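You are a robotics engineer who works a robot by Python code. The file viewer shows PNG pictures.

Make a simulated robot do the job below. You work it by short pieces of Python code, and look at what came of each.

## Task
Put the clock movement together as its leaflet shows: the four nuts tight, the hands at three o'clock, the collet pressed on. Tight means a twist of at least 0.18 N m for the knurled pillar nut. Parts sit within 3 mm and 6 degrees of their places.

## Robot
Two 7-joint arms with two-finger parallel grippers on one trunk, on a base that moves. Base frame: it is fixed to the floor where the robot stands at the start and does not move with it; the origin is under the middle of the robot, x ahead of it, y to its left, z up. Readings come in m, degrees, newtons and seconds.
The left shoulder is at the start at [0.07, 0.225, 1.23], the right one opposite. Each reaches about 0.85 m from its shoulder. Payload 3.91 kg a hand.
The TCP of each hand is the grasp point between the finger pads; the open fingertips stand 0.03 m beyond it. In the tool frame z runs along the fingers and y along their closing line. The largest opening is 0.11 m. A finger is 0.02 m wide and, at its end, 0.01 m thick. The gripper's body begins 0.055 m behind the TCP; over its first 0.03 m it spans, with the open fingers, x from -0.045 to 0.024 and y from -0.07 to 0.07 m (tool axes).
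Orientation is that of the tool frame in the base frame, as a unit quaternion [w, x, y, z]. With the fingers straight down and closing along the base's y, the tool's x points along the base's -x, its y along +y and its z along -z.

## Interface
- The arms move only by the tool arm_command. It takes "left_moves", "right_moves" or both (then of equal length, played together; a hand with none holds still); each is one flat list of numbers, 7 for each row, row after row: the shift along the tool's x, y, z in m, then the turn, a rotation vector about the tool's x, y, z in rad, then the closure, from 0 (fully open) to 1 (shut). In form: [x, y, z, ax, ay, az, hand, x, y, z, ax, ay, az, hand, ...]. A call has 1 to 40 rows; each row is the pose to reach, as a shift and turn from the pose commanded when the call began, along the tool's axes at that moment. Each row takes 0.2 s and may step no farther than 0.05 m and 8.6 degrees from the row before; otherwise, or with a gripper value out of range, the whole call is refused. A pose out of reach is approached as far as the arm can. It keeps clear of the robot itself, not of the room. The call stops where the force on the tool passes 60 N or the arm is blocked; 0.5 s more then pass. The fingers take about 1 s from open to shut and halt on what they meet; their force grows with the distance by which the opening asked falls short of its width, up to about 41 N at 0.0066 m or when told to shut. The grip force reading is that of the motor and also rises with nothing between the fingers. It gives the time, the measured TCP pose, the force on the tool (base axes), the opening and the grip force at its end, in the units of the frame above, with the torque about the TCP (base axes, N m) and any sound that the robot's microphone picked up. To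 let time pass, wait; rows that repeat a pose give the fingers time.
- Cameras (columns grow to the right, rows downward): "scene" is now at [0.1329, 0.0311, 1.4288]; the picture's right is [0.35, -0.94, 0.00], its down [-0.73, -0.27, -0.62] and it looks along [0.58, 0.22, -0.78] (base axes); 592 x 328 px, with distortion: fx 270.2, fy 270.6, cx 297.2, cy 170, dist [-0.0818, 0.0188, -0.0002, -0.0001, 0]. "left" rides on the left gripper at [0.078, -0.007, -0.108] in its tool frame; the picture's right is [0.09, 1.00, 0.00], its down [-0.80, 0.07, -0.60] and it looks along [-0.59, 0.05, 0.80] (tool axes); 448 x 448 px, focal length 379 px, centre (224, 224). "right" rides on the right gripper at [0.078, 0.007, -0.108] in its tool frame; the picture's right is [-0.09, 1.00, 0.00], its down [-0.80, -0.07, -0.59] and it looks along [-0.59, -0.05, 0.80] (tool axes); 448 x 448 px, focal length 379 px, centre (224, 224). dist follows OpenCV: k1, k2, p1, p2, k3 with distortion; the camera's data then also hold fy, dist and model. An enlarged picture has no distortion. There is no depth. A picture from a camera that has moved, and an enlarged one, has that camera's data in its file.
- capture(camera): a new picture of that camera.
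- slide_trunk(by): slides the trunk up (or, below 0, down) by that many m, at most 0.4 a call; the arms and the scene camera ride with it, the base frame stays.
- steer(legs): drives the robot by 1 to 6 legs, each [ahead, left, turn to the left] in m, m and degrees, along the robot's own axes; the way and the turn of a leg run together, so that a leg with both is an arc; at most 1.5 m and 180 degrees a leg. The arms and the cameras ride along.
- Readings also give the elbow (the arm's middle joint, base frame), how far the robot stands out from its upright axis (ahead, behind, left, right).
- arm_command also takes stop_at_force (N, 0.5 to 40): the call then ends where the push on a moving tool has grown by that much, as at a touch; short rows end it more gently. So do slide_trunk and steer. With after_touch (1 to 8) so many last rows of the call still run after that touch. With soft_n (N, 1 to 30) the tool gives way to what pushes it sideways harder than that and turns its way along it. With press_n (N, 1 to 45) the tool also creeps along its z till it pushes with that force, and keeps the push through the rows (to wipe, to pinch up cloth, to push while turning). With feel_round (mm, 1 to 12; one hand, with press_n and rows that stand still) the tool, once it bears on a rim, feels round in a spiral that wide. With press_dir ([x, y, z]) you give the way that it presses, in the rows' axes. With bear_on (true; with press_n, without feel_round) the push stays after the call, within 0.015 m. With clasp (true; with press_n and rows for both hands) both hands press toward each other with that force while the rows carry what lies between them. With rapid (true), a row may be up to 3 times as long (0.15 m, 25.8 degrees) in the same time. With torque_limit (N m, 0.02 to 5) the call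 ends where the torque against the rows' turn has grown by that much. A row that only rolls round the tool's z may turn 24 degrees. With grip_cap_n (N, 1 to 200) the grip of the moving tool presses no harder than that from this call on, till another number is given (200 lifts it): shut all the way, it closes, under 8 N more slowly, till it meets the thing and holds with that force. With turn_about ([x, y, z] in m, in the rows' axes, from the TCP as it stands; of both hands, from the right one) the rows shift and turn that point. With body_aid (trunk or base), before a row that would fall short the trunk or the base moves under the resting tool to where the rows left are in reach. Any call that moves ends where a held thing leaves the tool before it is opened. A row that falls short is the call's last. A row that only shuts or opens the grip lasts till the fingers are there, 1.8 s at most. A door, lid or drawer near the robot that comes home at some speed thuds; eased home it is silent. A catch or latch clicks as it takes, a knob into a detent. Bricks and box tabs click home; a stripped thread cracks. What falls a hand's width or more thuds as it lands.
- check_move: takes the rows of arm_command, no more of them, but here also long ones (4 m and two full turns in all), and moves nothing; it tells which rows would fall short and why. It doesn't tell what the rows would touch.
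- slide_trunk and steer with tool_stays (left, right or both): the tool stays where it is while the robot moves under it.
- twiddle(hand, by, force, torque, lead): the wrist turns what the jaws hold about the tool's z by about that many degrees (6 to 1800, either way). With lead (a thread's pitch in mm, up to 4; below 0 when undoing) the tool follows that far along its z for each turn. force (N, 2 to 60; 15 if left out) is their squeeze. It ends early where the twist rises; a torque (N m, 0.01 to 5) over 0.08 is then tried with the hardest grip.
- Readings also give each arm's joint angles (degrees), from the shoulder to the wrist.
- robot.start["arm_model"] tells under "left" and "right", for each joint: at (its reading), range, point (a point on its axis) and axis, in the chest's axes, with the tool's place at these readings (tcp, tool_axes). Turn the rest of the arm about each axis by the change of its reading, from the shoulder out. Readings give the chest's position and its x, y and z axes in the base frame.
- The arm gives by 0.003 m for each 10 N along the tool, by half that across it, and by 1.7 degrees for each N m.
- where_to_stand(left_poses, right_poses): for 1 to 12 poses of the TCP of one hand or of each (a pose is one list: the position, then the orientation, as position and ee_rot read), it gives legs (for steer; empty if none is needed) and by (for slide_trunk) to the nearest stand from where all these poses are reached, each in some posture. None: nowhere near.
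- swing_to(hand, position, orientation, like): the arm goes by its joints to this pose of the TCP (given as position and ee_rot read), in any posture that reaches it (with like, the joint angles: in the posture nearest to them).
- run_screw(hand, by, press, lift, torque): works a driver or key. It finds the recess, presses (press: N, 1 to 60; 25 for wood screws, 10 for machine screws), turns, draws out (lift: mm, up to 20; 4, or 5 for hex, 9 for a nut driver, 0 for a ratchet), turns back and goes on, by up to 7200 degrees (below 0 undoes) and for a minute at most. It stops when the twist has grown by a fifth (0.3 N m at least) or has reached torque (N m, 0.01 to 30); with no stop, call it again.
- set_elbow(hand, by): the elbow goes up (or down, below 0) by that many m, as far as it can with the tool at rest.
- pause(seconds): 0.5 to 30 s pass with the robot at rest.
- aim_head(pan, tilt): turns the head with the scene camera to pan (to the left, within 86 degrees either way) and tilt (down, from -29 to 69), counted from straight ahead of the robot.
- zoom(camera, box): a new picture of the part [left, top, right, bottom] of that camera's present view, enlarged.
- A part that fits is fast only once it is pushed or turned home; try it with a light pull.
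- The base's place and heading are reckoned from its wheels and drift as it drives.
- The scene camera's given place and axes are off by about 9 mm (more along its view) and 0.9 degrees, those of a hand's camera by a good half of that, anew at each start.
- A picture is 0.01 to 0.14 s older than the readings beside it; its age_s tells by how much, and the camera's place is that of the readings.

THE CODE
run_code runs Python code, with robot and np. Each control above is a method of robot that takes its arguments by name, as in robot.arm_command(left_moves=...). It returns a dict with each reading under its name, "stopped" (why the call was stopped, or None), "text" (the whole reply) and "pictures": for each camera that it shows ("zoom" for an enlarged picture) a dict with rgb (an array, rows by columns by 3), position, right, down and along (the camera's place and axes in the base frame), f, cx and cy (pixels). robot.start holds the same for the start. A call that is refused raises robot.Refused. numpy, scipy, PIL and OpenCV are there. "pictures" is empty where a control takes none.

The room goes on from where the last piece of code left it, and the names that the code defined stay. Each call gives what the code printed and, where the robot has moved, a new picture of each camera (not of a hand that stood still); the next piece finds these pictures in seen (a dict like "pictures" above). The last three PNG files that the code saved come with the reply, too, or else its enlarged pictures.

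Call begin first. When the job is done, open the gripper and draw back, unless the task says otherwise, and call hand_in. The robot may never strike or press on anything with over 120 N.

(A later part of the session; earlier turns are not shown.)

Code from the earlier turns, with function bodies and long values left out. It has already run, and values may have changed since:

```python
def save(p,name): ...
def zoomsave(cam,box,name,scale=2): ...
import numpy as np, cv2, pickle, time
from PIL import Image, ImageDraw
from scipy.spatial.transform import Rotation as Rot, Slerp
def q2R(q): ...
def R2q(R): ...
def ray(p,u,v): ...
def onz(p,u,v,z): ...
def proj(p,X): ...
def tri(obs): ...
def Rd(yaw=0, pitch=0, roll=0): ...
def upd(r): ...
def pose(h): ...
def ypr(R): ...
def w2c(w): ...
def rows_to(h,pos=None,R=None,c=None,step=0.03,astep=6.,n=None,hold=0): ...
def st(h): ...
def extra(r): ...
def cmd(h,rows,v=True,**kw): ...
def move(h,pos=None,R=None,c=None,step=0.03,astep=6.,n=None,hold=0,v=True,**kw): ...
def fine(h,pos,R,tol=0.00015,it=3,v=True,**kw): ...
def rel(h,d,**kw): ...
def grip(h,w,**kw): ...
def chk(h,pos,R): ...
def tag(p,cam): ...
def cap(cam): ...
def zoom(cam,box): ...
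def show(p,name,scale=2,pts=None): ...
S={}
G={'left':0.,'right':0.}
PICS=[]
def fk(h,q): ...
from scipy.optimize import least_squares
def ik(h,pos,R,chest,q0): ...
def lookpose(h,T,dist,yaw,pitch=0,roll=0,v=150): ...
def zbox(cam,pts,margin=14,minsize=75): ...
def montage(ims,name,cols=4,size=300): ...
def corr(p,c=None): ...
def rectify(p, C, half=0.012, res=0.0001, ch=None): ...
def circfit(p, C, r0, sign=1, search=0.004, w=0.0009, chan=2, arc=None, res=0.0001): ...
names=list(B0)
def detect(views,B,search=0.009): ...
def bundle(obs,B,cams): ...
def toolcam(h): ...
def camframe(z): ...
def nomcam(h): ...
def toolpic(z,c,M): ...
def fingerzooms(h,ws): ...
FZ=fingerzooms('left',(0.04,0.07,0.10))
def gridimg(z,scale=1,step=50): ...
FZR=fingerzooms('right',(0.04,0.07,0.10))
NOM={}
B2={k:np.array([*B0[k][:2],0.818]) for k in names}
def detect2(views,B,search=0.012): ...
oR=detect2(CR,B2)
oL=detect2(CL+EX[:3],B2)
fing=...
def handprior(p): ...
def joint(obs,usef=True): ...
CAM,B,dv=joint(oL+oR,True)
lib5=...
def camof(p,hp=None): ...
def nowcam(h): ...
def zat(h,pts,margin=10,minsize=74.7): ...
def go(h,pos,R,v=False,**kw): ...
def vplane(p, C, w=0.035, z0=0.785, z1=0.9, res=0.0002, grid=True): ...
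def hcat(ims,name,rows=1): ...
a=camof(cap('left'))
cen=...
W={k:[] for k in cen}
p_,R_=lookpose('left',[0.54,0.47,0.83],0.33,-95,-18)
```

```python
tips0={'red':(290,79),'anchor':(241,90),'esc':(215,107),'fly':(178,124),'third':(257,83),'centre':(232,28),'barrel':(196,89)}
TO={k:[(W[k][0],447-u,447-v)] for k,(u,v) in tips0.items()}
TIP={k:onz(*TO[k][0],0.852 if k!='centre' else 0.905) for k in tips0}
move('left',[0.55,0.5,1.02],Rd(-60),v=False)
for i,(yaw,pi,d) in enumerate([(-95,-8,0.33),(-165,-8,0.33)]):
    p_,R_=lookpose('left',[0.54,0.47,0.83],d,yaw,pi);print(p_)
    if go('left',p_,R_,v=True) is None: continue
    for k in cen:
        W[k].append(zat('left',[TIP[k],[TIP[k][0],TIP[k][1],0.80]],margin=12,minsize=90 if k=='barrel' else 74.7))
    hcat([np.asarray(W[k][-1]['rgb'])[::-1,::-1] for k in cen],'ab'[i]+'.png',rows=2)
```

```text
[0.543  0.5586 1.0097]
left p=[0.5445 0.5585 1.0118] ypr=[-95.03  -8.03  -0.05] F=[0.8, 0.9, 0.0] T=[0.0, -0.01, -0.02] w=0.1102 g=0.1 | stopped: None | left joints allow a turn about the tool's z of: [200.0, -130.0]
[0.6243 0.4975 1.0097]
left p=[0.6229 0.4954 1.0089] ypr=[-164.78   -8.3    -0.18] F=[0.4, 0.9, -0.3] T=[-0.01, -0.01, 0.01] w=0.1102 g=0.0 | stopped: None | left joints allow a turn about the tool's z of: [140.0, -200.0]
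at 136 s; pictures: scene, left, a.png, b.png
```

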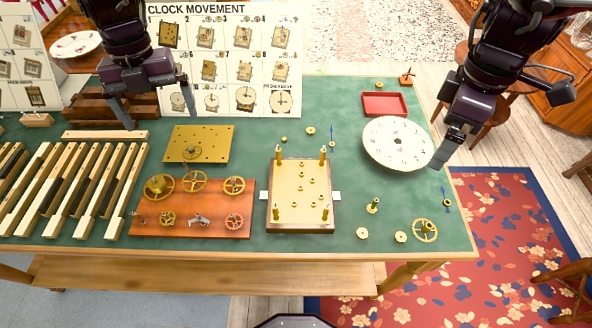

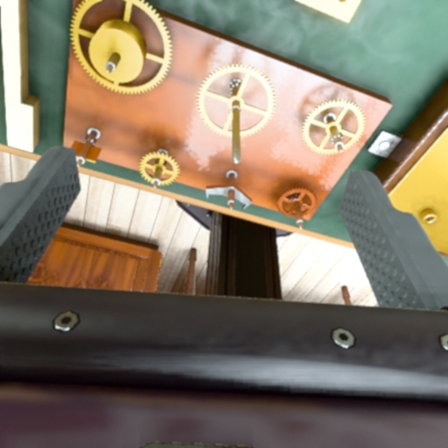

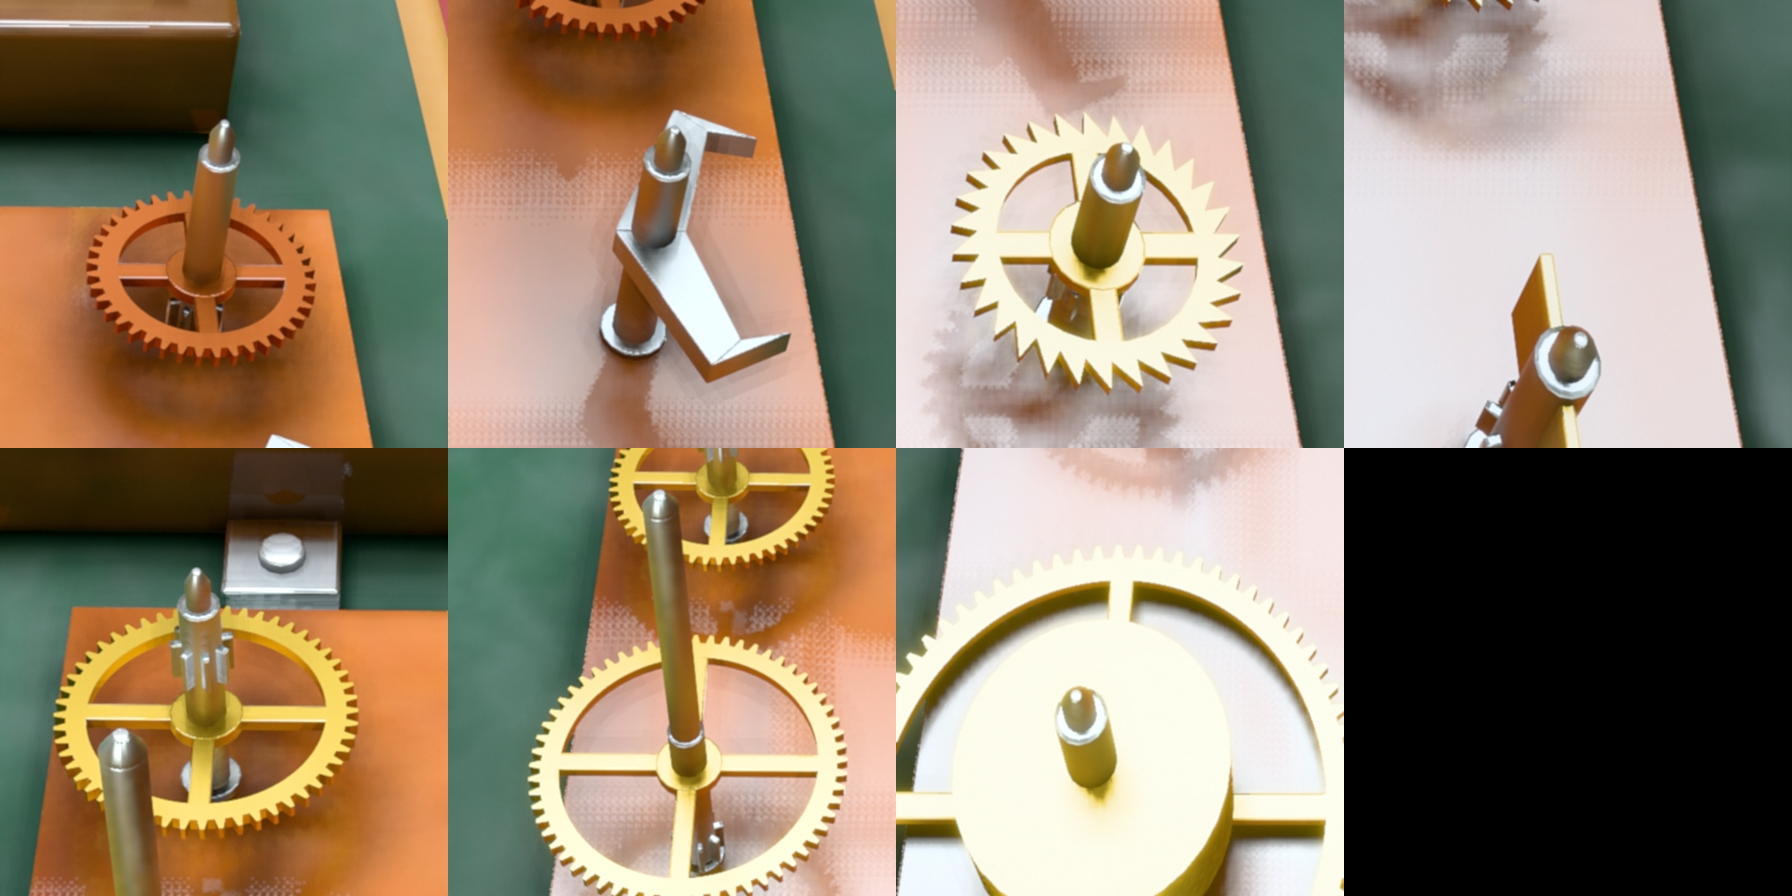

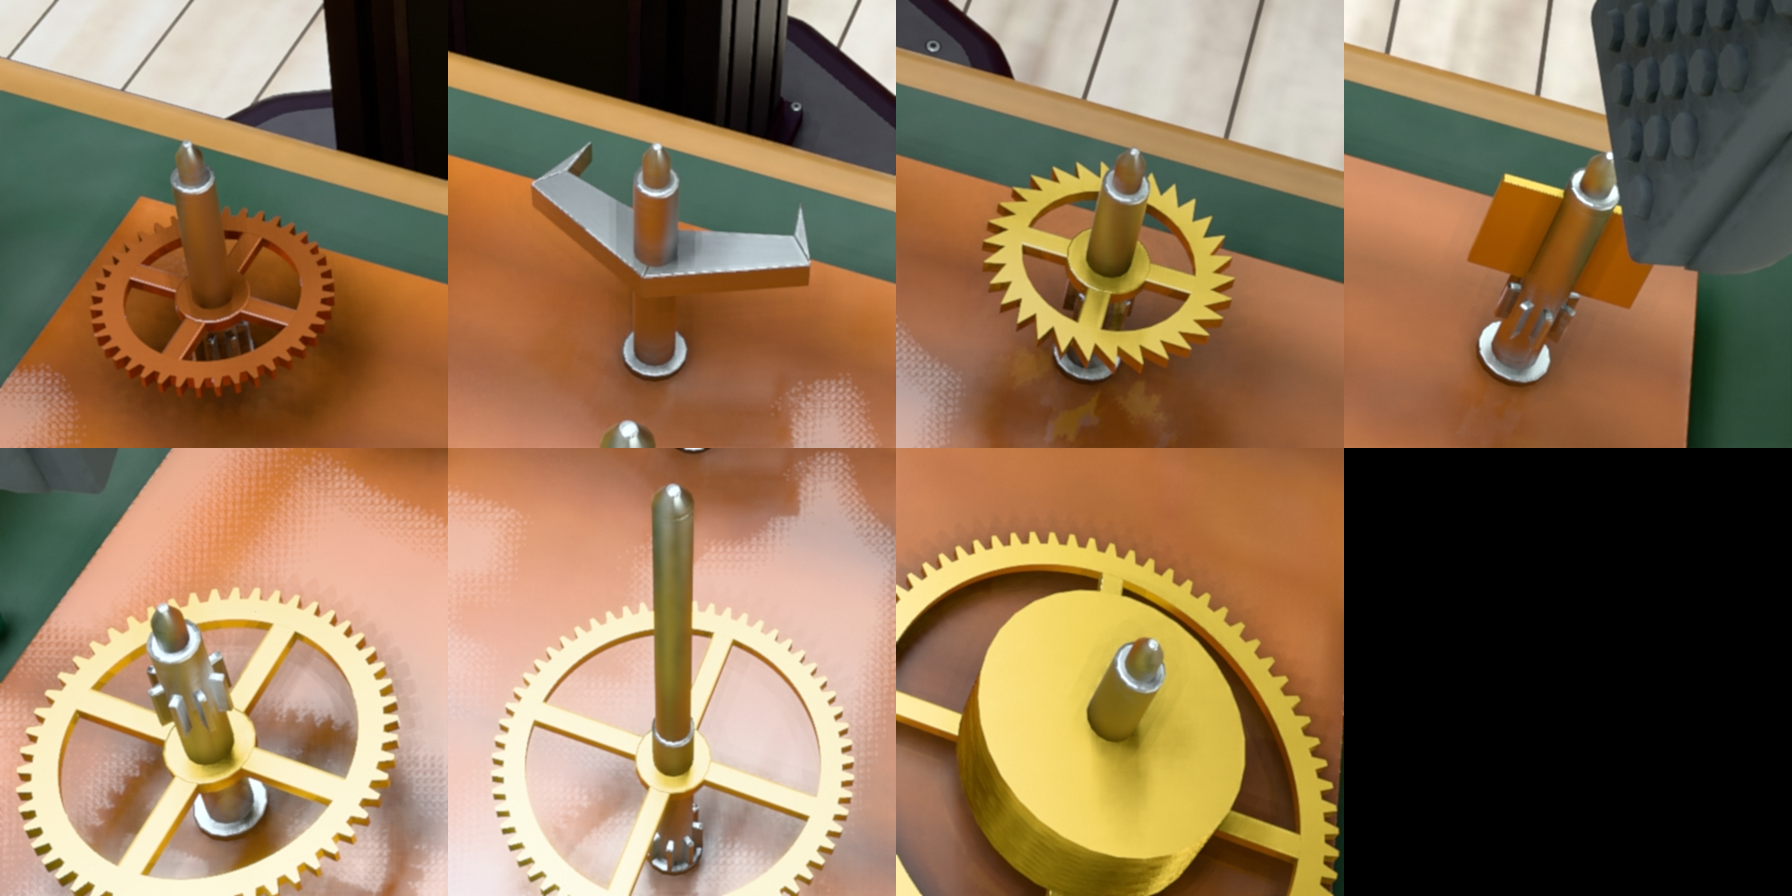

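```python
tips1={'red':(225,122),'anchor':(674-448,129),'esc':(1126-896,148),'fly':(1580-1344,341),'third':(196,572-448),'centre':(659-448,495-448),'barrel':(1076-896,693-448)}
tips2={'red':(187,144),'anchor':(657-448,147),'esc':(1134-896,152),'fly':(1609-1344,155),'third':(164,609-448),'centre':(675-448,490-448),'barrel':(1151-896,644-448)}
for k in cen:
    TO[k]=[(W[k][i],447-t[k][0],447-t[k][1]) for i,t in enumerate((tips0,tips1,tips2))]
    TIP[k],e=tri(TO[k]);print(k,TIP[k],e)
hcat([vplane(W[k][2 if k not in('barrel','centre') else 0],TIP[k],w=0.025 if k!='barrel' else 0.025,z0=0.79,z1=0.865 if k!='centre' else 0.915,res=0.00015) for k in cen],'a.png',rows=2)
```

```text
red [0.4929 0.369  0.8477] [0.12, 0.55, 0.52]
anchor [0.4928 0.4407 0.8477] [0.11, 0.42, 0.38]
esc [0.4925 0.5121 0.8476] [0.32, 0.32, 0.33]
fly [0.4922 0.5778 0.8478] [0.17, 0.27, 0.16]
third [0.5824 0.3813 0.8474] [0.25, 0.4, 0.53]
centre [0.5821 0.4709 0.9062] [0.25, 0.31, 0.51]
barrel [0.5818 0.5649 0.8475] [0.18, 0.32, 0.39]
at 136 s; pictures: a.png
```

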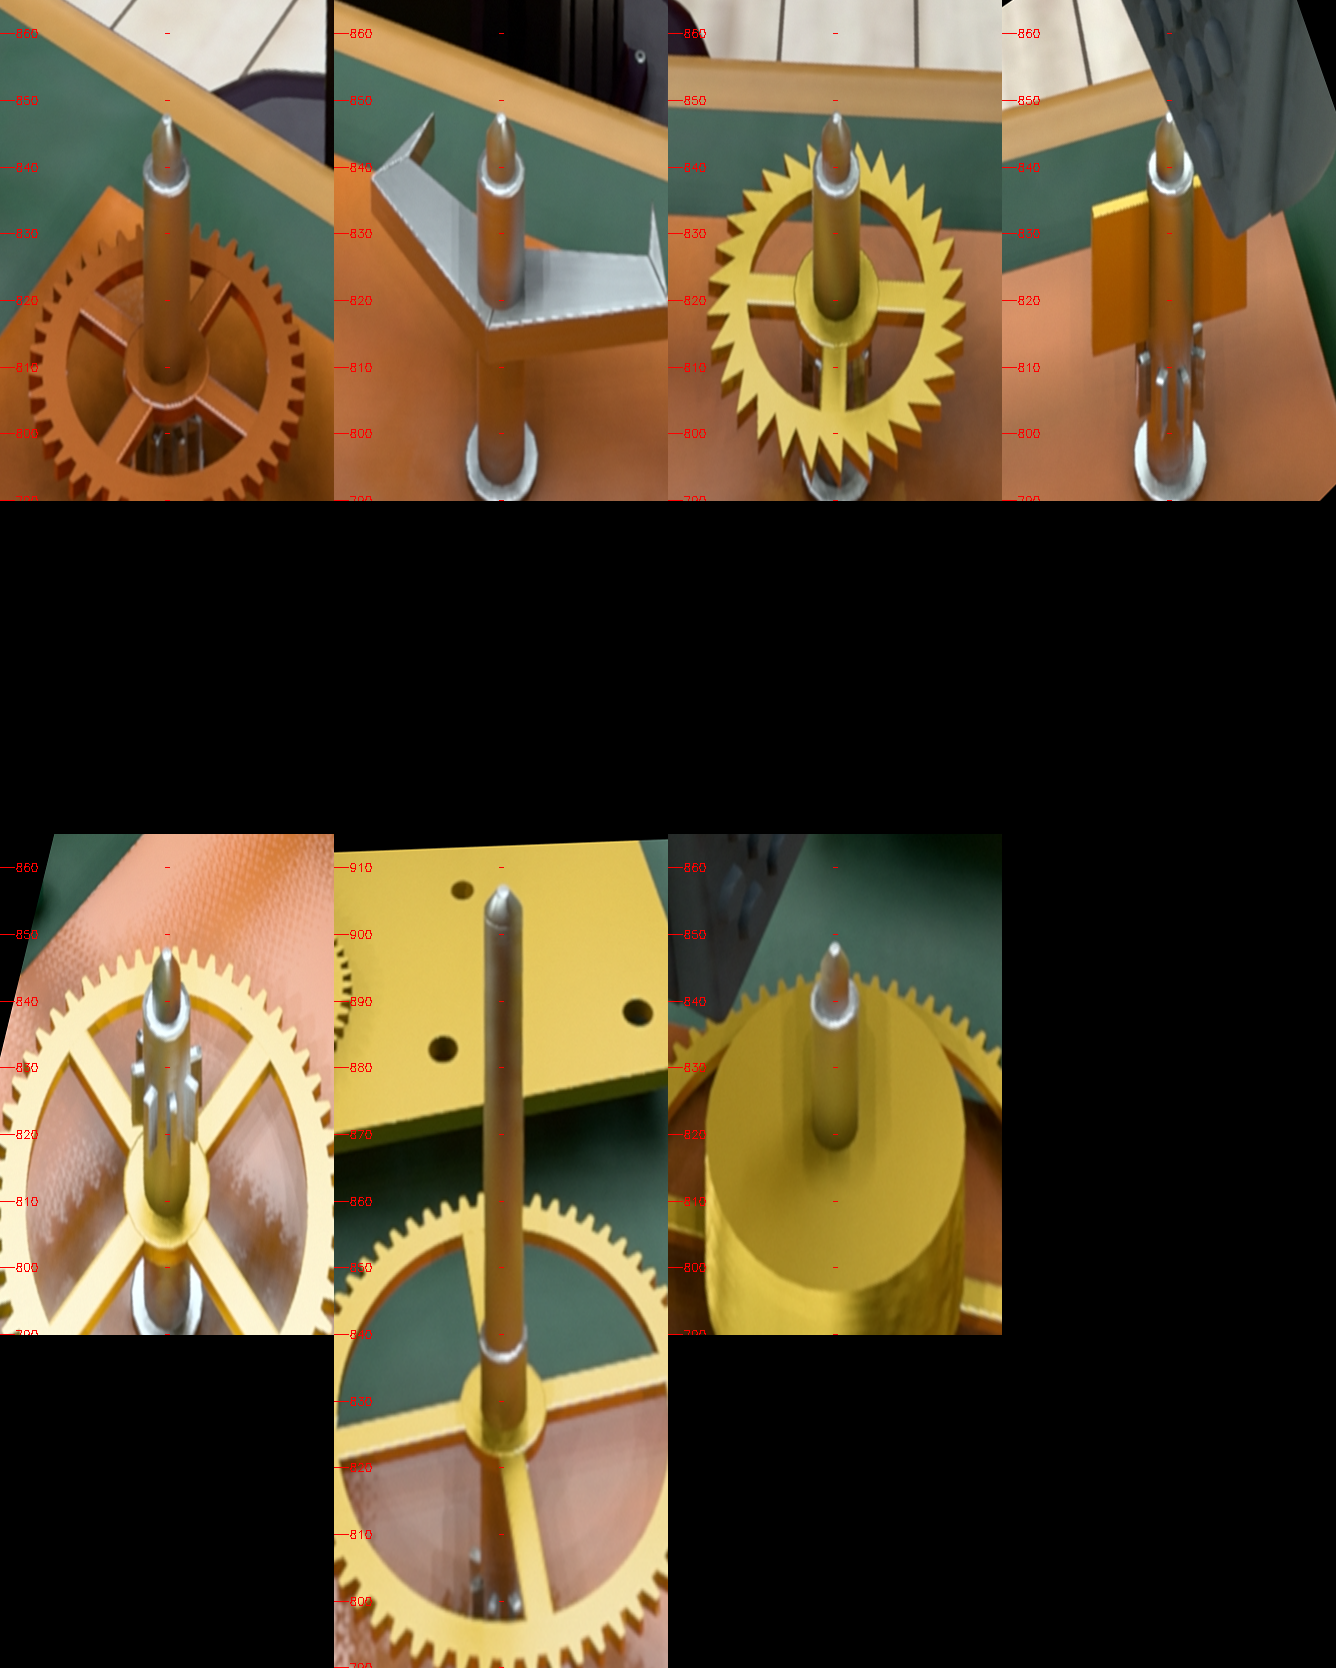

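```python
WZ={'red':0.810,'anchor':0.822,'esc':0.8205,'fly':0.836,'third':0.8115,'centre':0.828,'barrel':0.804}
ims=[]
for k in cen:
    p=W[k][0 if k in('barrel','anchor','fly') else 2]
    im=rectify(p,[*TIP[k][:2],WZ[k]],half=0.044,res=0.0002).copy()
    for r in (20,25,30,35,40): cv2.circle(im,(220,220),r*5,(0,0,255),1)
    ims.append(im)
hcat(ims,'a.png',rows=2)
PIL0={'NL':[0.503,0.273],'NR':[0.503,0.167],'FL':[0.655,0.273],'FR':[0.655,0.167]}
pc=[camof(PICS[i]) for i in (7,13,15,45,51,53)]
ims=[]
for p in pc:
    ims.append(rectify(p,[0.58,0.22,0.882],half=0.11,res=0.0005))
hcat(ims,'b.png',rows=2)
```

```text
at 136 s; pictures: a.png, b.png
```

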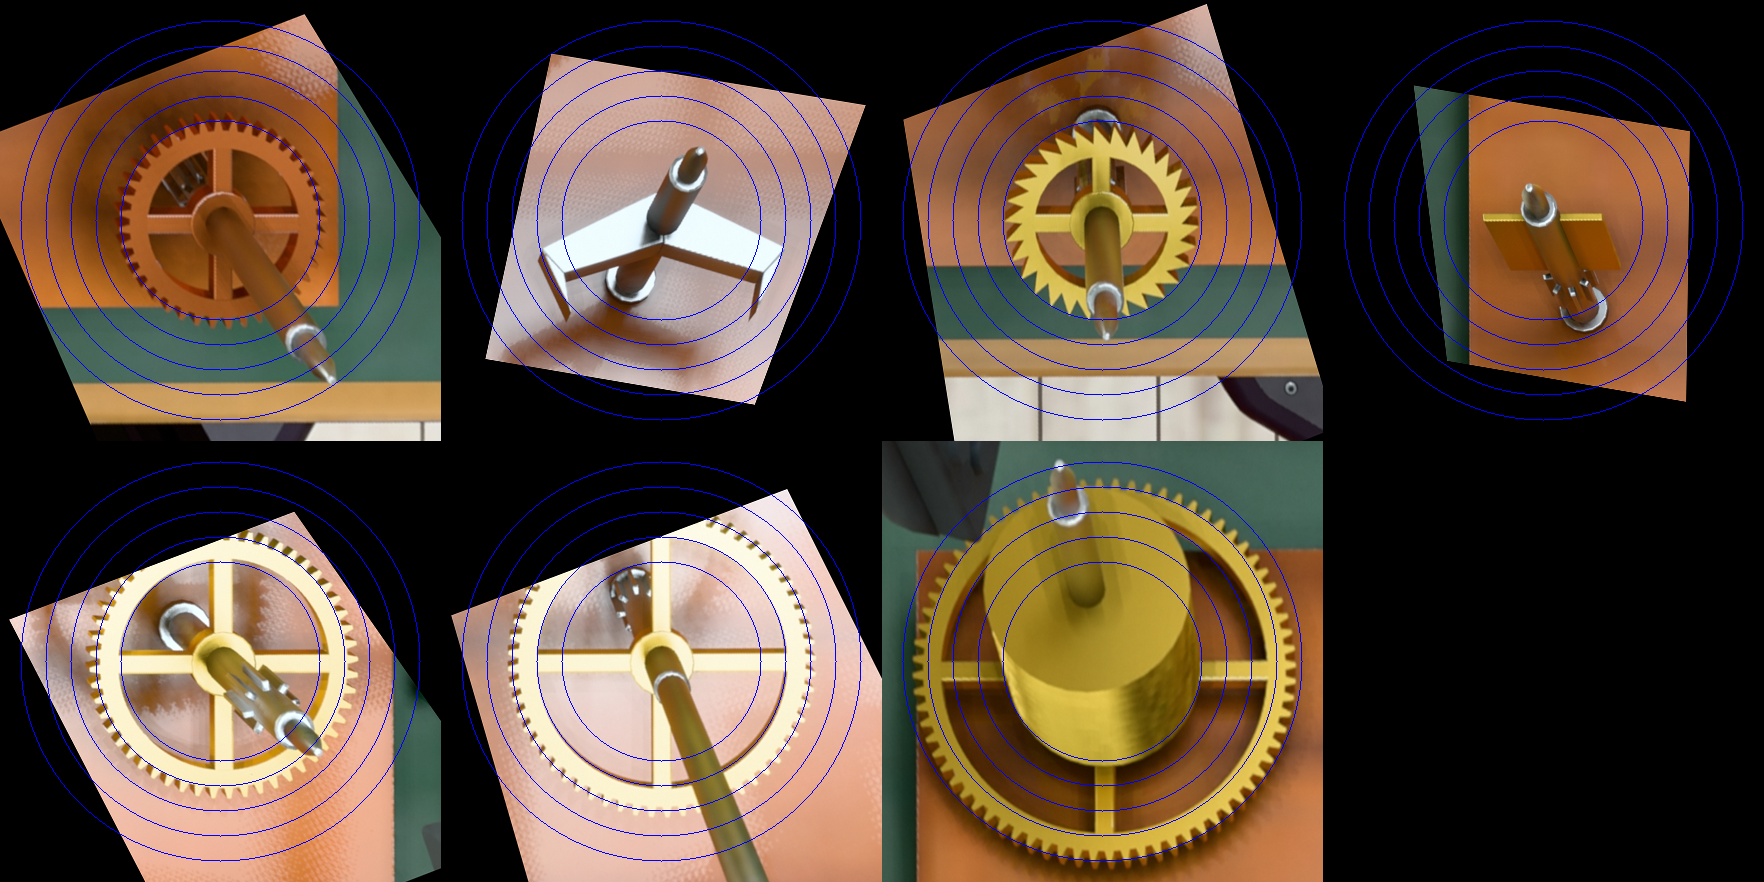

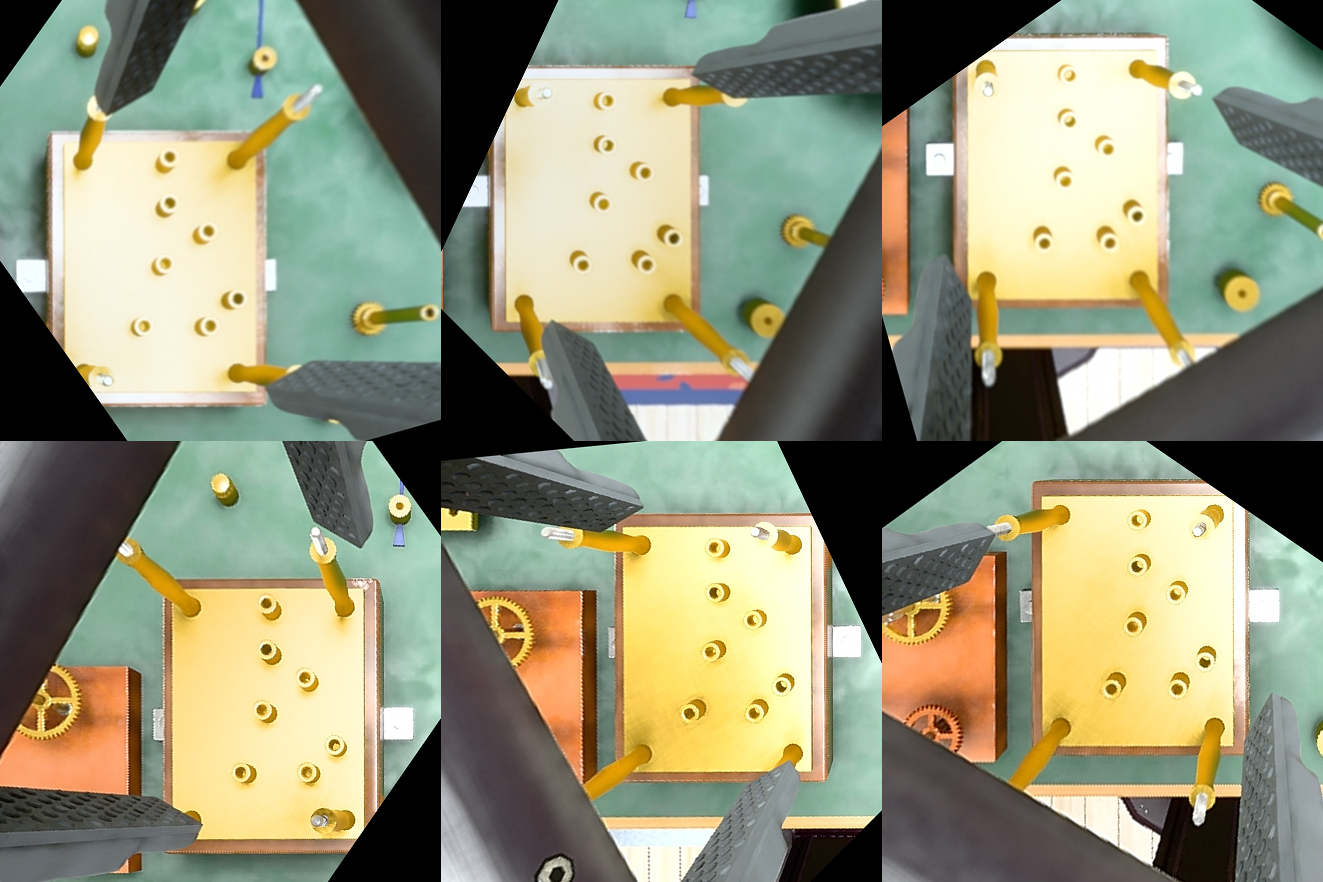

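```python
lib6=r'''
def nudge(h,d,n=None,hold=2,c=None,v=True,dyaw=0,**kw):
    p,R=pose(h); dt=R.inv().apply(np.array(d,float)); c=G[h] if c is None else c
    if n is None: n=int(max(1,np.ceil(np.linalg.norm(d)/0.01),np.ceil(abs(dyaw)/5)))
    rv=R.inv().apply([0,0,np.radians(dyaw)])
    rows=[]
    for i in range(1,n+1): rows+=list(dt*i/n)+list(rv*i/n)+[c]
    rows+=(list(dt)+list(rv)+[c])*hold
    return cmd(h,rows,v,**kw)
def tz(h,pts,margin=10,minsize=74.7):
    # zoom on points given in the tool frame
    t,R=pose(h); return zat(h,t+R.apply(np.array(pts,float).reshape(-1,3)),margin,minsize)
def w2t(p,X):
    t,R=p['hp']; return (np.array(X)-t)@R
def t2w(p,X):
    t,R=p['hp']; return np.array(X)@R.T+t
def draw(p,circles=(),pts=(),lines=(),scale=2,flip=False):
    im=np.array(Image.fromarray(np.asarray(p['rgb']).astype(np.uint8)).resize((p['rgb'].shape[1]*scale,p['rgb'].shape[0]*scale),Image.LANCZOS))
    f=lambda X:np.round((proj(p,X)+0.5)*scale-0.5).astype(int)
    th=np.linspace(0,2*np.pi,36,endpoint=False)
    for C,r in circles:
        for u,v in f(np.array(C)+r*np.stack([np.cos(th),np.sin(th),0*th],1)): cv2.circle(im,(int(u),int(v)),1,(255,0,255),-1)
    for X in pts:
        u,v=[int(a) for a in f(X)]; cv2.line(im,(u-7,v),(u+7,v),(255,0,0),1);cv2.line(im,(u,v-7),(u,v+7),(255,0,0),1)
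    for a,b in lines:
        cv2.line(im,tuple(int(x) for x in f(a)),tuple(int(x) for x in f(b)),(255,0,0),1)
    return im[::-1,::-1] if flip else im
def put(im,name): Image.fromarray(np.ascontiguousarray(im)).save(name)
def tipview(p,T,half=0.012):
    # level plane through T, 20 px/mm, grid of 1 mm; up=+x, left=+y
    im=rectify(p,T,half,0.00005).copy(); n=im.shape[0]//2
    for k in range(-5,6):
        l=8 if k%5==0 else 4
        cv2.line(im,(n+20*k,n-l),(n+20*k,n+l),(255,0,0),1);cv2.line(im,(n-l,n+20*k),(n+l,n+20*k),(255,0,0),1)
    return im
'''
open('lib6.py','w').write(lib6); exec(lib6)
PIL_={'NL':np.array([0.500,0.2775]),'NR':np.array([0.5003,0.1718]),'FL':np.array([0.644,0.2775]),'FR':np.array([0.6445,0.172])}
k='third';YAW=-60
move('left',[*TIP[k][:2],0.97],Rd(YAW),c=w2c(0.03),v=False)
go('left',[*TIP[k][:2],0.885],Rd(YAW),v=True,step=0.015)
p=zat('left',[TIP[k],TIP[k]-[0,0,0.04]],margin=30)
hcat([draw(p,circles=[([*TIP[k][:2],0.8395],0.0035),([*TIP[k][:2],0.8115],0.0268)],pts=[TIP[k]],scale=1),tipview(p,TIP[k])],'a.png')
print(w2t(p,TIP[k]))
```

```text
left p=[0.5822 0.3794 0.8831] ypr=[-60.16  -0.17  -0.3 ] F=[0.0, -0.1, 0.2] T=[0.07, -0.02, 0.02] w=0.0299 g=0.0 | stopped: None | left joints allow a turn about the tool's z of: [280.0, -70.0]
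[0.0019 0.0011 0.0363]
at 142 s; pictures: scene, left, a.png
```

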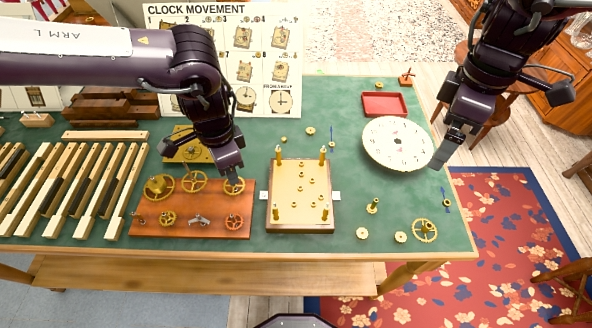

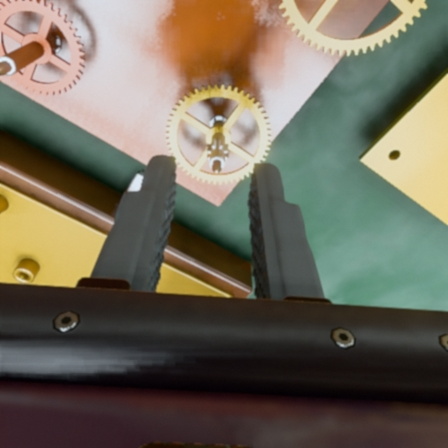

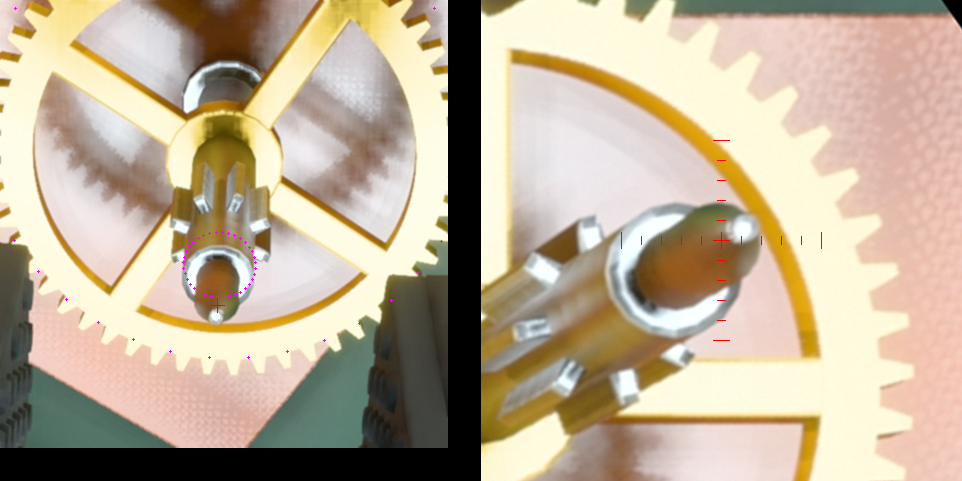

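```python
lib7=r'''
CMD={}
def cmdreset(h):
    p,R=pose(h); CMD[h]=[p,R,1]
def cmdupd(h,rows,r):
    p,R,n=CMD[h]; last=np.array(rows[-7:-1],float)
    p=p+R.apply(last[:3]);R=R*Rot.from_rotvec(last[3:]); pm,Rm=pose(h)
    if r['stopped'] or np.linalg.norm(pm-p)>0.0035 or (R.inv()*Rm).magnitude()>0.015: CMD[h]=[pm,Rm,1]; return
    n=min(n+1,3 if np.linalg.norm(last[:3])>0.1 else 6); g=1/n
    CMD[h]=[p+g*(pm-p),R*Rot.from_rotvec(g*(R.inv()*Rm).as_rotvec()),n]
def cmd(h,rows,v=True,**kw):
    r=upd(robot.arm_command(**{h+'_moves':[float(x) for x in rows]},**kw))
    G[h]=rows[-1]; cmdupd(h,rows,r)
    if any(k in kw for k in ('press_n','soft_n','turn_about')): cmdreset(h)
    if v or r['stopped']: print(st(h),'| stopped:',r['stopped'],'|',' | '.join(x for x in extra(r).split(' | ') if 'joints allow' not in x))
    return r
def rows_to(h,pos=None,R=None,c=None,step=0.03,astep=6.,n=None,hold=0):
    p,Rc,_=CMD[h]
    pos=p if pos is None else np.asarray(pos,float)
    d=Rc.inv().apply(pos-p); rv=np.zeros(3) if R is None else (Rc.inv()*R).as_rotvec()
    c=G[h] if c is None else c
    if n is None: n=int(max(1,np.ceil(np.linalg.norm(d)/step),np.ceil(np.degrees(np.linalg.norm(rv))/astep)))
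    rows=[]
    for i in range(1,n+1):
        s=i/n; rows+=list(d*s)+list(rv*s)+[c]
    for i in range(hold): rows+=list(d)+list(rv)+[c]
    return [float(x) for x in rows]
def tnudge(h,d,**kw): return nudge(h,pose(h)[1].apply(d),**kw)
def toolview(p,zt,half=0.012,c=(0,0),res=0.00005):
    # plane z=zt of the tool frame; picture up=+x(tool), right=+y(tool); ticks of 1 mm round c
    n=int(round(half/res)); g=np.arange(-n,n+1)*res
    X=np.stack(np.broadcast_arrays(c[0]-g[:,None],c[1]+g[None,:],zt+0*g[:,None]),-1)
    uv=proj(p,t2w(p,X)).astype(np.float32)
    im=cv2.remap(np.ascontiguousarray(p['rgb']).astype(np.uint8),uv[...,0],uv[...,1],cv2.INTER_CUBIC)
    s=int(round(0.001/res))
    for k in range(-5,6):
        l=8 if k%5==0 else 4
        cv2.line(im,(n+s*k,n-l),(n+s*k,n+l),(255,0,0),1);cv2.line(im,(n-l,n+s*k),(n+l,n+s*k),(255,0,0),1)
    return im
def tipcheck(h,ztip,name='a.png'):
    p=tz(h,[[0,0,0.015],[0,0,0.05]],margin=30)
    zt=p['hp'][0][2]-ztip
    hcat([np.asarray(p['rgb']),toolview(p,zt)],name); print('hand',p['hp'][0],'zt',round(zt,4)); return p
'''
open('lib7.py','w').write(lib7); exec(lib7)
cmdreset('left');cmdreset('right')
t=p['hp'][0];print(t)
tnudge('left',[0.0007,0.0011,t[2]-0.8615],stop_at_force=4)
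p=tipcheck('left',TIP['third'][2])
```

```text
[0.5825 0.3794 0.8837]
left p=[0.5832 0.3819 0.8619] ypr=[-60.16  -0.17  -0.3 ] F=[0.5, -0.7, 0.4] T=[0.04, 0.04, 0.03] w=0.0299 g=0.0 | stopped: None | 
hand [0.5836 0.3819 0.8614] zt 0.014
at 144 s; pictures: scene, left, a.png
```

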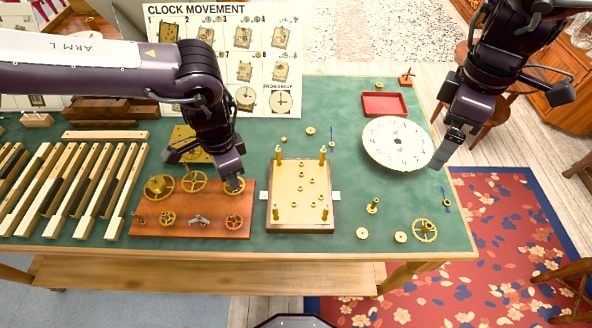

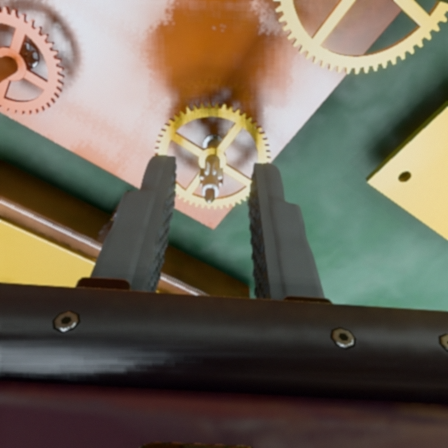

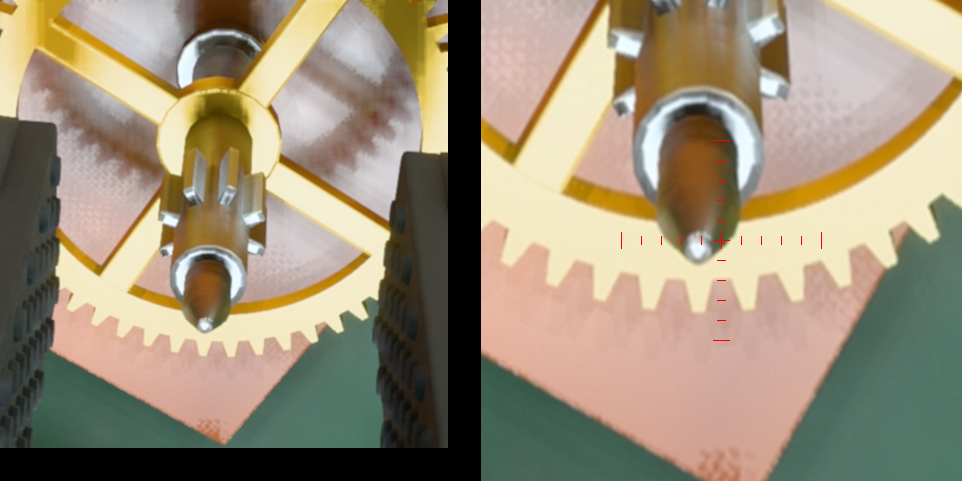

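```python
tnudge('left',[0,-0.0008,0])
p1=tipcheck('left',TIP['third'][2],'a.png')
cmd('left',[0,0,0,0,0,0,1.0],grip_cap_n=18)
r=upd(robot.pause(seconds=1));print(st('left'))
p2=tipcheck('left',TIP['third'][2],'b.png')
```

```text
left p=[0.5832 0.3818 0.8621] ypr=[-60.16  -0.17  -0.3 ] F=[0.0, -0.2, 0.5] T=[0.0, -0.02, 0.01] w=0.0299 g=0.0 | stopped: None | 
hand [0.5836 0.3818 0.8616] zt 0.0142
left p=[0.5826 0.381  0.8622] ypr=[-60.1   -0.53  -0.22] F=[0.9, 0.5, 2.5] T=[-0.04, 0.0, -0.04] w=0.0063 g=18.0 | stopped: None | 
left p=[0.5825 0.381  0.8622] ypr=[-60.1   -0.53  -0.22] F=[0.9, -0.5, 2.2] T=[-0.06, -0.02, 0.01] w=0.0063 g=17.8
hand [0.5828 0.3809 0.8622] zt 0.0148
at 148 s; pictures: scene, left, a.png, b.png
```

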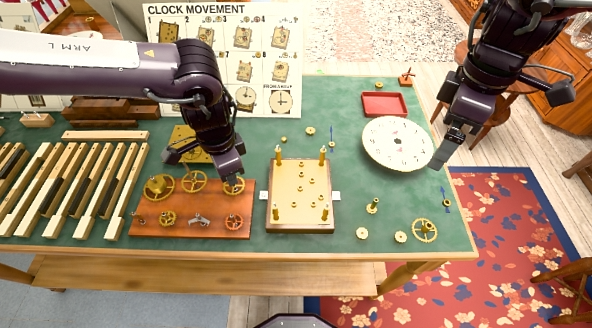

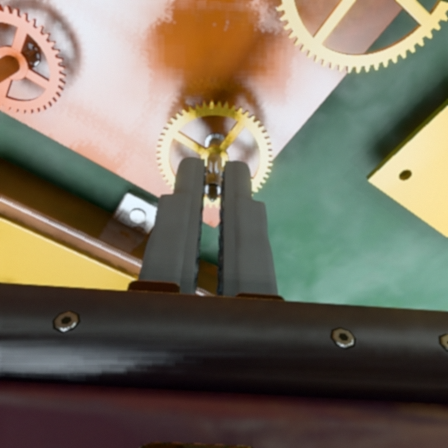

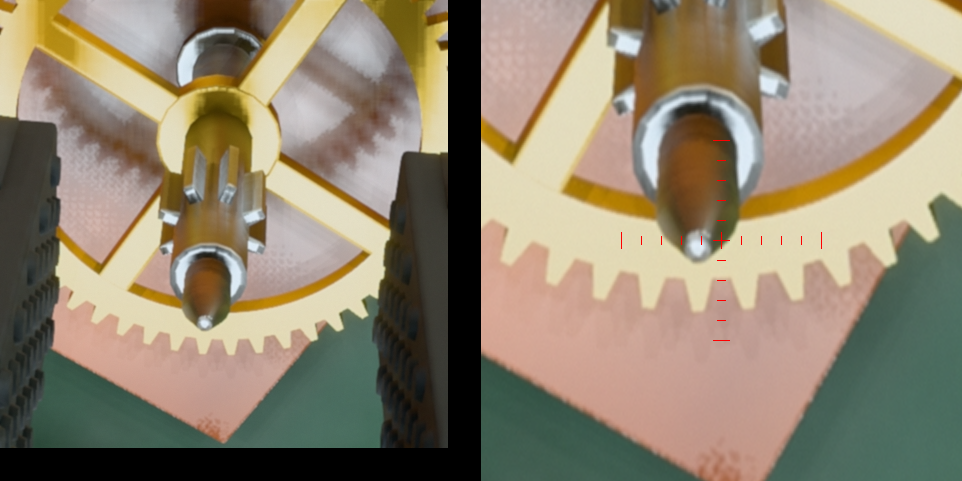

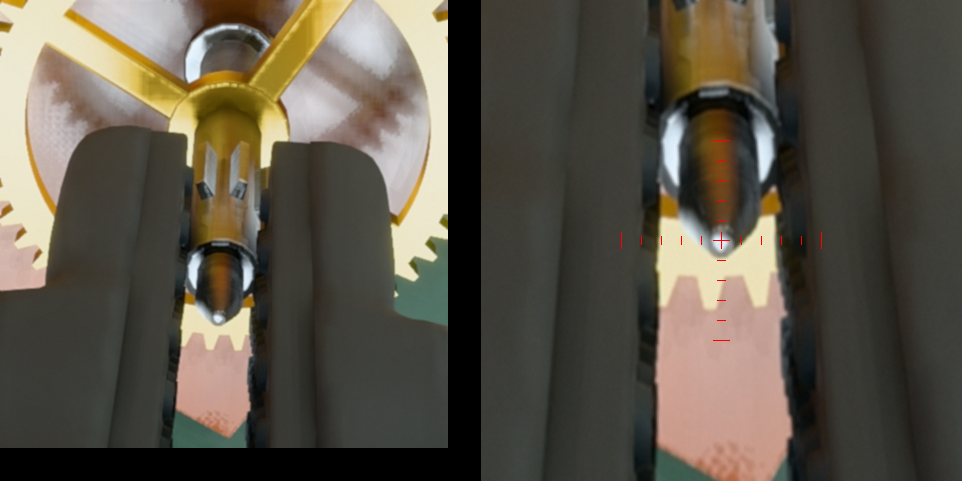

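```python
nudge('left',[0,0,0.02],n=5,stop_at_force=8)
move('left',[*TIP['third'][:2],0.96],Rd(-60),hold=2)
p=tz('left',[[0,0,0.015],[0,0,0.075]],margin=30)
s=cap('scene');t=pose('left')[0];u,v=proj(s,t-[0,0,0.055])
z=zoom('scene',[u-49,v-27,u+49,v+27]);show(z,'a.png');show(p,'b.png',1)
pr,Rr=lookpose('right',[0.59,0.20,0.835],0.25,90,-25);print(pr,(pr+Rr.apply([0,0,.03])));chk('right',pr,Rr);
```

```text
left p=[0.5838 0.3806 0.8828] ypr=[-60.1   -0.37  -0.18] F=[0.4, -0.4, -0.4] T=[0.0, 0.0, -0.02] w=0.0063 g=17.5 | stopped: None | 
left p=[0.5836 0.3808 0.9597] ypr=[-60.26   0.     0.  ] F=[0.2, 0.2, -0.8] T=[0.02, 0.04, -0.01] w=0.0063 g=17.7 | stopped: None | 
[0.5881 0.1243 0.9299] [0.5881 0.137  0.9027]
every row is in reach
at 151 s; pictures: scene, left, a.png, b.png
```

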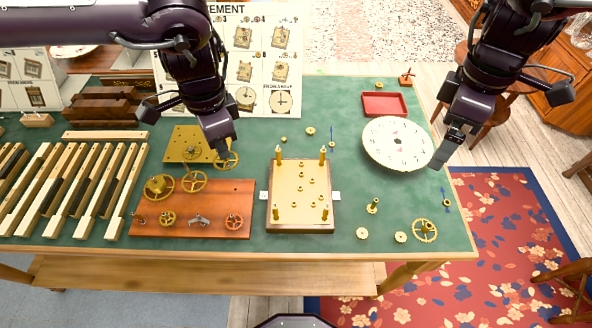

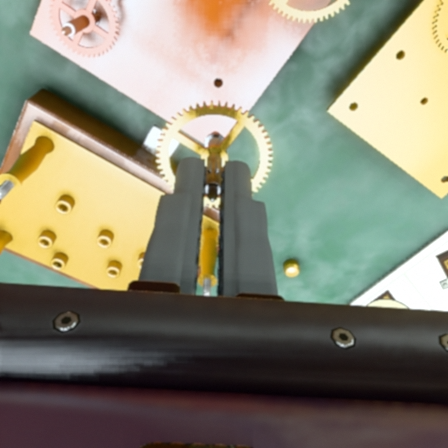

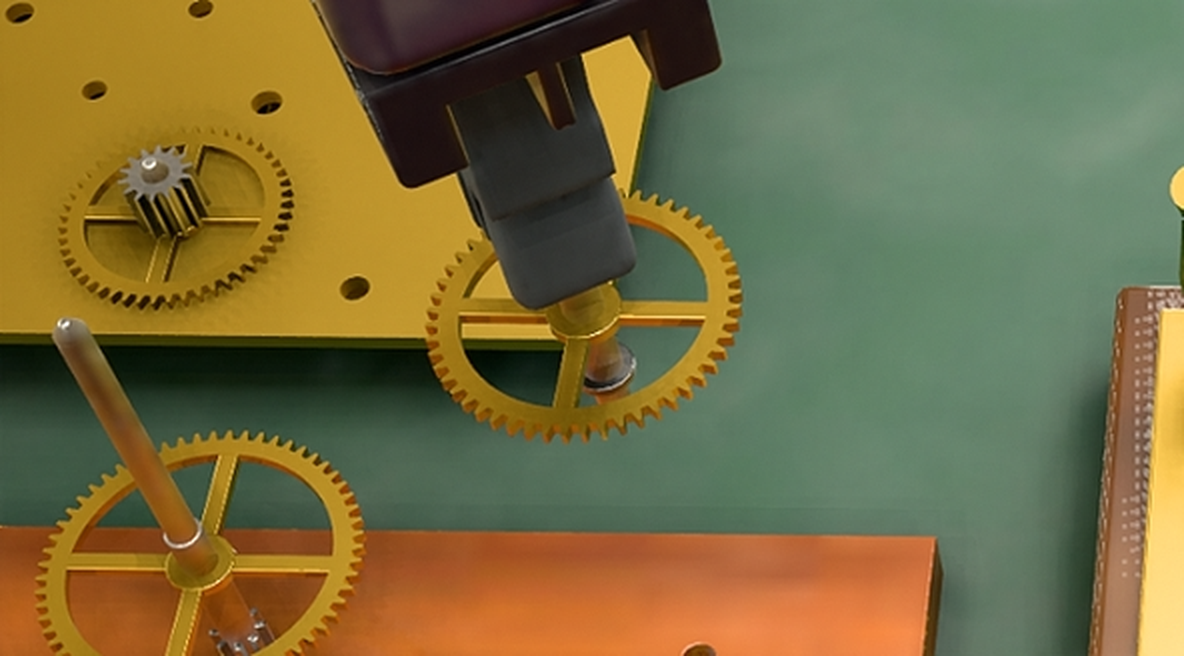

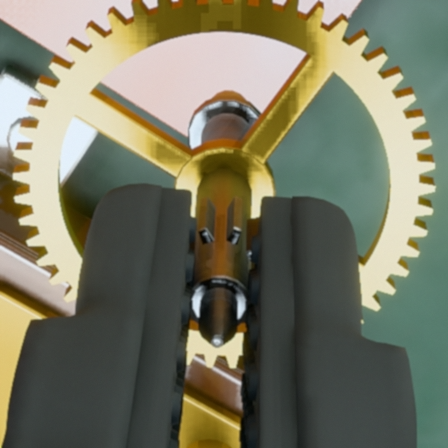

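```python
for yaw,pi in ((90,-40),(75,-40),(60,-35),(45,-30)):
    pr,Rr=lookpose('right',[0.58,0.21,0.835],0.34,yaw,pi);print(yaw,pi,pr);chk('right',pr,Rr)
```

```text
90 -40 [0.5749 0.0306 0.9447]
every row is in reach
75 -40 [0.5286 0.0381 0.9447]
every row is in reach
60 -35 [0.491  0.0661 0.9599]
every row is in reach
45 -30 [0.4649 0.1022 0.9742]
right hand would fall short: row 1 (row 1: joint 4 at its end (1 is at the shoulder); short by 0.029 m and 6.0 degrees; the last pose is in reach with the trunk moved by 0.1 m; with body_aid the robot looks for a place from which the rows are in reach)
at 151 s; pictures: scene
```

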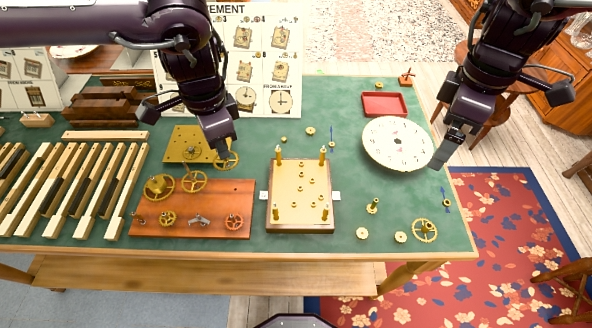

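```python
pr,Rr=lookpose('right',[0.58,0.21,0.835],0.35,90,-42)
go('right',pr,Rr,v=True);print(S['right_elbow'],S['right_joint angles'])
go('left',[*B['third'][:2],0.96],Rd(-60))
go('left',[*B['third'][:2],0.915],Rd(-60),v=True,step=0.015)
t=pose('left')[0]
o=zat('right',[t-[0,0,0.01],B['third']],margin=8)
put(vplane(o,B['third'],w=0.035,z0=0.81,z1=0.905,res=0.00012),'a.png')
```

```text
right p=[0.5768 0.017  0.9429] ypr=[ 89.77 -41.77  -0.09] F=[0.1, -1.5, -0.8] T=[-0.05, 0.02, 0.03] w=0.1096 g=0.0 | stopped: None | 
[0.2952, -0.2788, 1.1992] [115.9, 71.6, -124.0, 108.3, -49.2, 37.5, 46.2]
left p=[0.5932 0.1957 0.9149] ypr=[-60.1   0.    0. ] F=[0.5, 0.6, -0.7] T=[0.02, 0.0, 0.02] w=0.0063 g=17.2 | stopped: None |
at 158 s; pictures: scene, right, left, a.png
```

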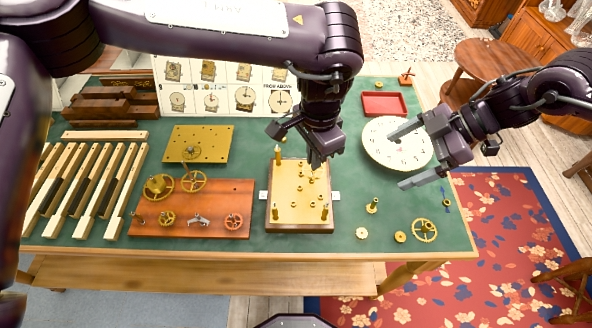

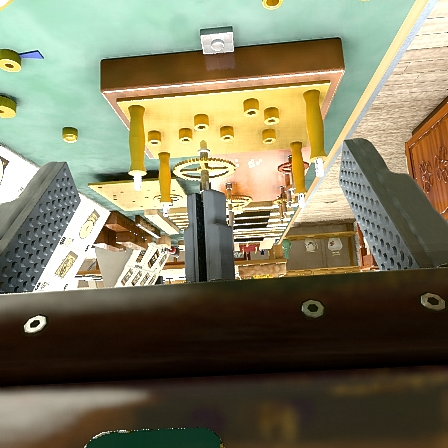

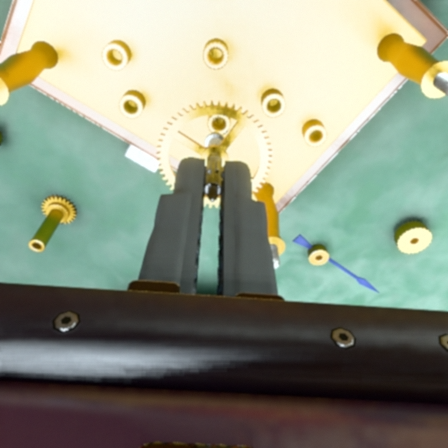

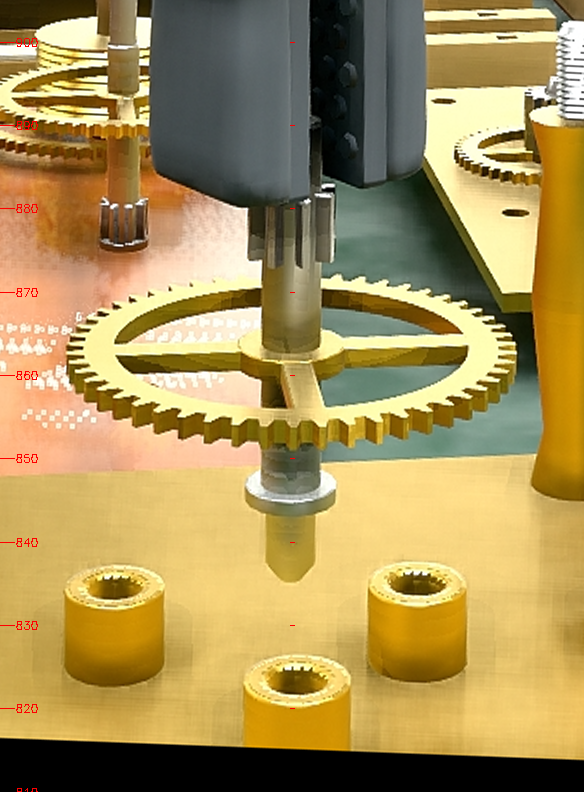

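```python
lib8=r'''
def pnp(h,keys,p=None,v=True):
    if p is None: p=zat(h,[B[k] for k in keys],margin=16)
    t0,R0_=p['hp'];obs=[];row=[]
    for k in keys:
        uv=proj(p,B[k])
        if uv.min()<15 or uv.max()>433: continue
        X,r,e=circfit(p,B[k],0.0039,search=0.0025)
        ok=0.0036<r<0.0042 and e<0.00013
        row.append(f"{k}:{((X-B[k])[:2]*1000).round(1)}{'' if ok else '!'}")
        if ok: obs.append((k,proj(p,X)))
    def mk(d): return camof(p,(t0+d[:3],Rot.from_rotvec(d[3:]).as_matrix()@R0_))
    def f(d):
        q=mk(d);r=list(d[:3]/0.0006)+list(d[3:]/0.001)
        for k,uv in obs: r+=list((proj(q,B[k])-uv)/q['f']*np.linalg.norm(B[k]-q['position'])/0.00008)
        return r
    s=least_squares(f,np.zeros(6),loss='soft_l1',x_scale=0.001)
    if v: print(' '.join(row),'\n corr mm',(s.x[:3]*1000).round(2),'rms',round(float(np.std(s.fun[6:]))*0.08,3) if obs else None)
    return mk(s.x)
'''
open('lib8.py','w').write(lib8); exec(lib8)
q=pnp('left',['centre','red','fly','esc','anchor','barrel'])
foot=t2w(q,[0,0,0.080]);e=B['third']-foot;print('foot',foot,'err',e)
nudge('left',[e[0],e[1],-0.009])
q=pnp('left',['centre','red','fly','esc','anchor','barrel'])
foot=t2w(q,[0,0,0.080]);e=B['third']-foot;print('foot',foot,'err',e)
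o=zat('right',[foot+[0,0,0.05],B['third']],margin=8)
put(vplane(o,B['third'],w=0.035,z0=0.812,z1=0.885,res=0.00015),'a.png')
```

```text
centre:[ 0.3 -0.5]! red:[ 0.2 -1. ] fly:[ 0.1 -1. ] esc:[ 0.1 -1. ] anchor:[ 0.2 -0.9] 
 corr mm [-0.15  0.92 -0.04] rms 0.02
foot [0.593  0.1965 0.8346] err [ 0.0008  0.0005 -0.0114]
left p=[0.5933 0.198  0.9052] ypr=[-60.1   0.    0. ] F=[0.0, -0.2, 0.4] T=[0.0, -0.05, 0.03] w=0.0063 g=17.5 | stopped: None | 
centre:[-0.2  0.2] red:[0.  0.4] fly:[-0.   0.4] esc:[-0.2  0.3] anchor:[-0.2  0.3] 
 corr mm [ 0.06 -0.2   0.47] rms 0.056
foot [0.5937 0.1971 0.826 ] err [ 0.0001 -0.0002 -0.0028]
at 159 s; pictures: scene, left, a.png
```

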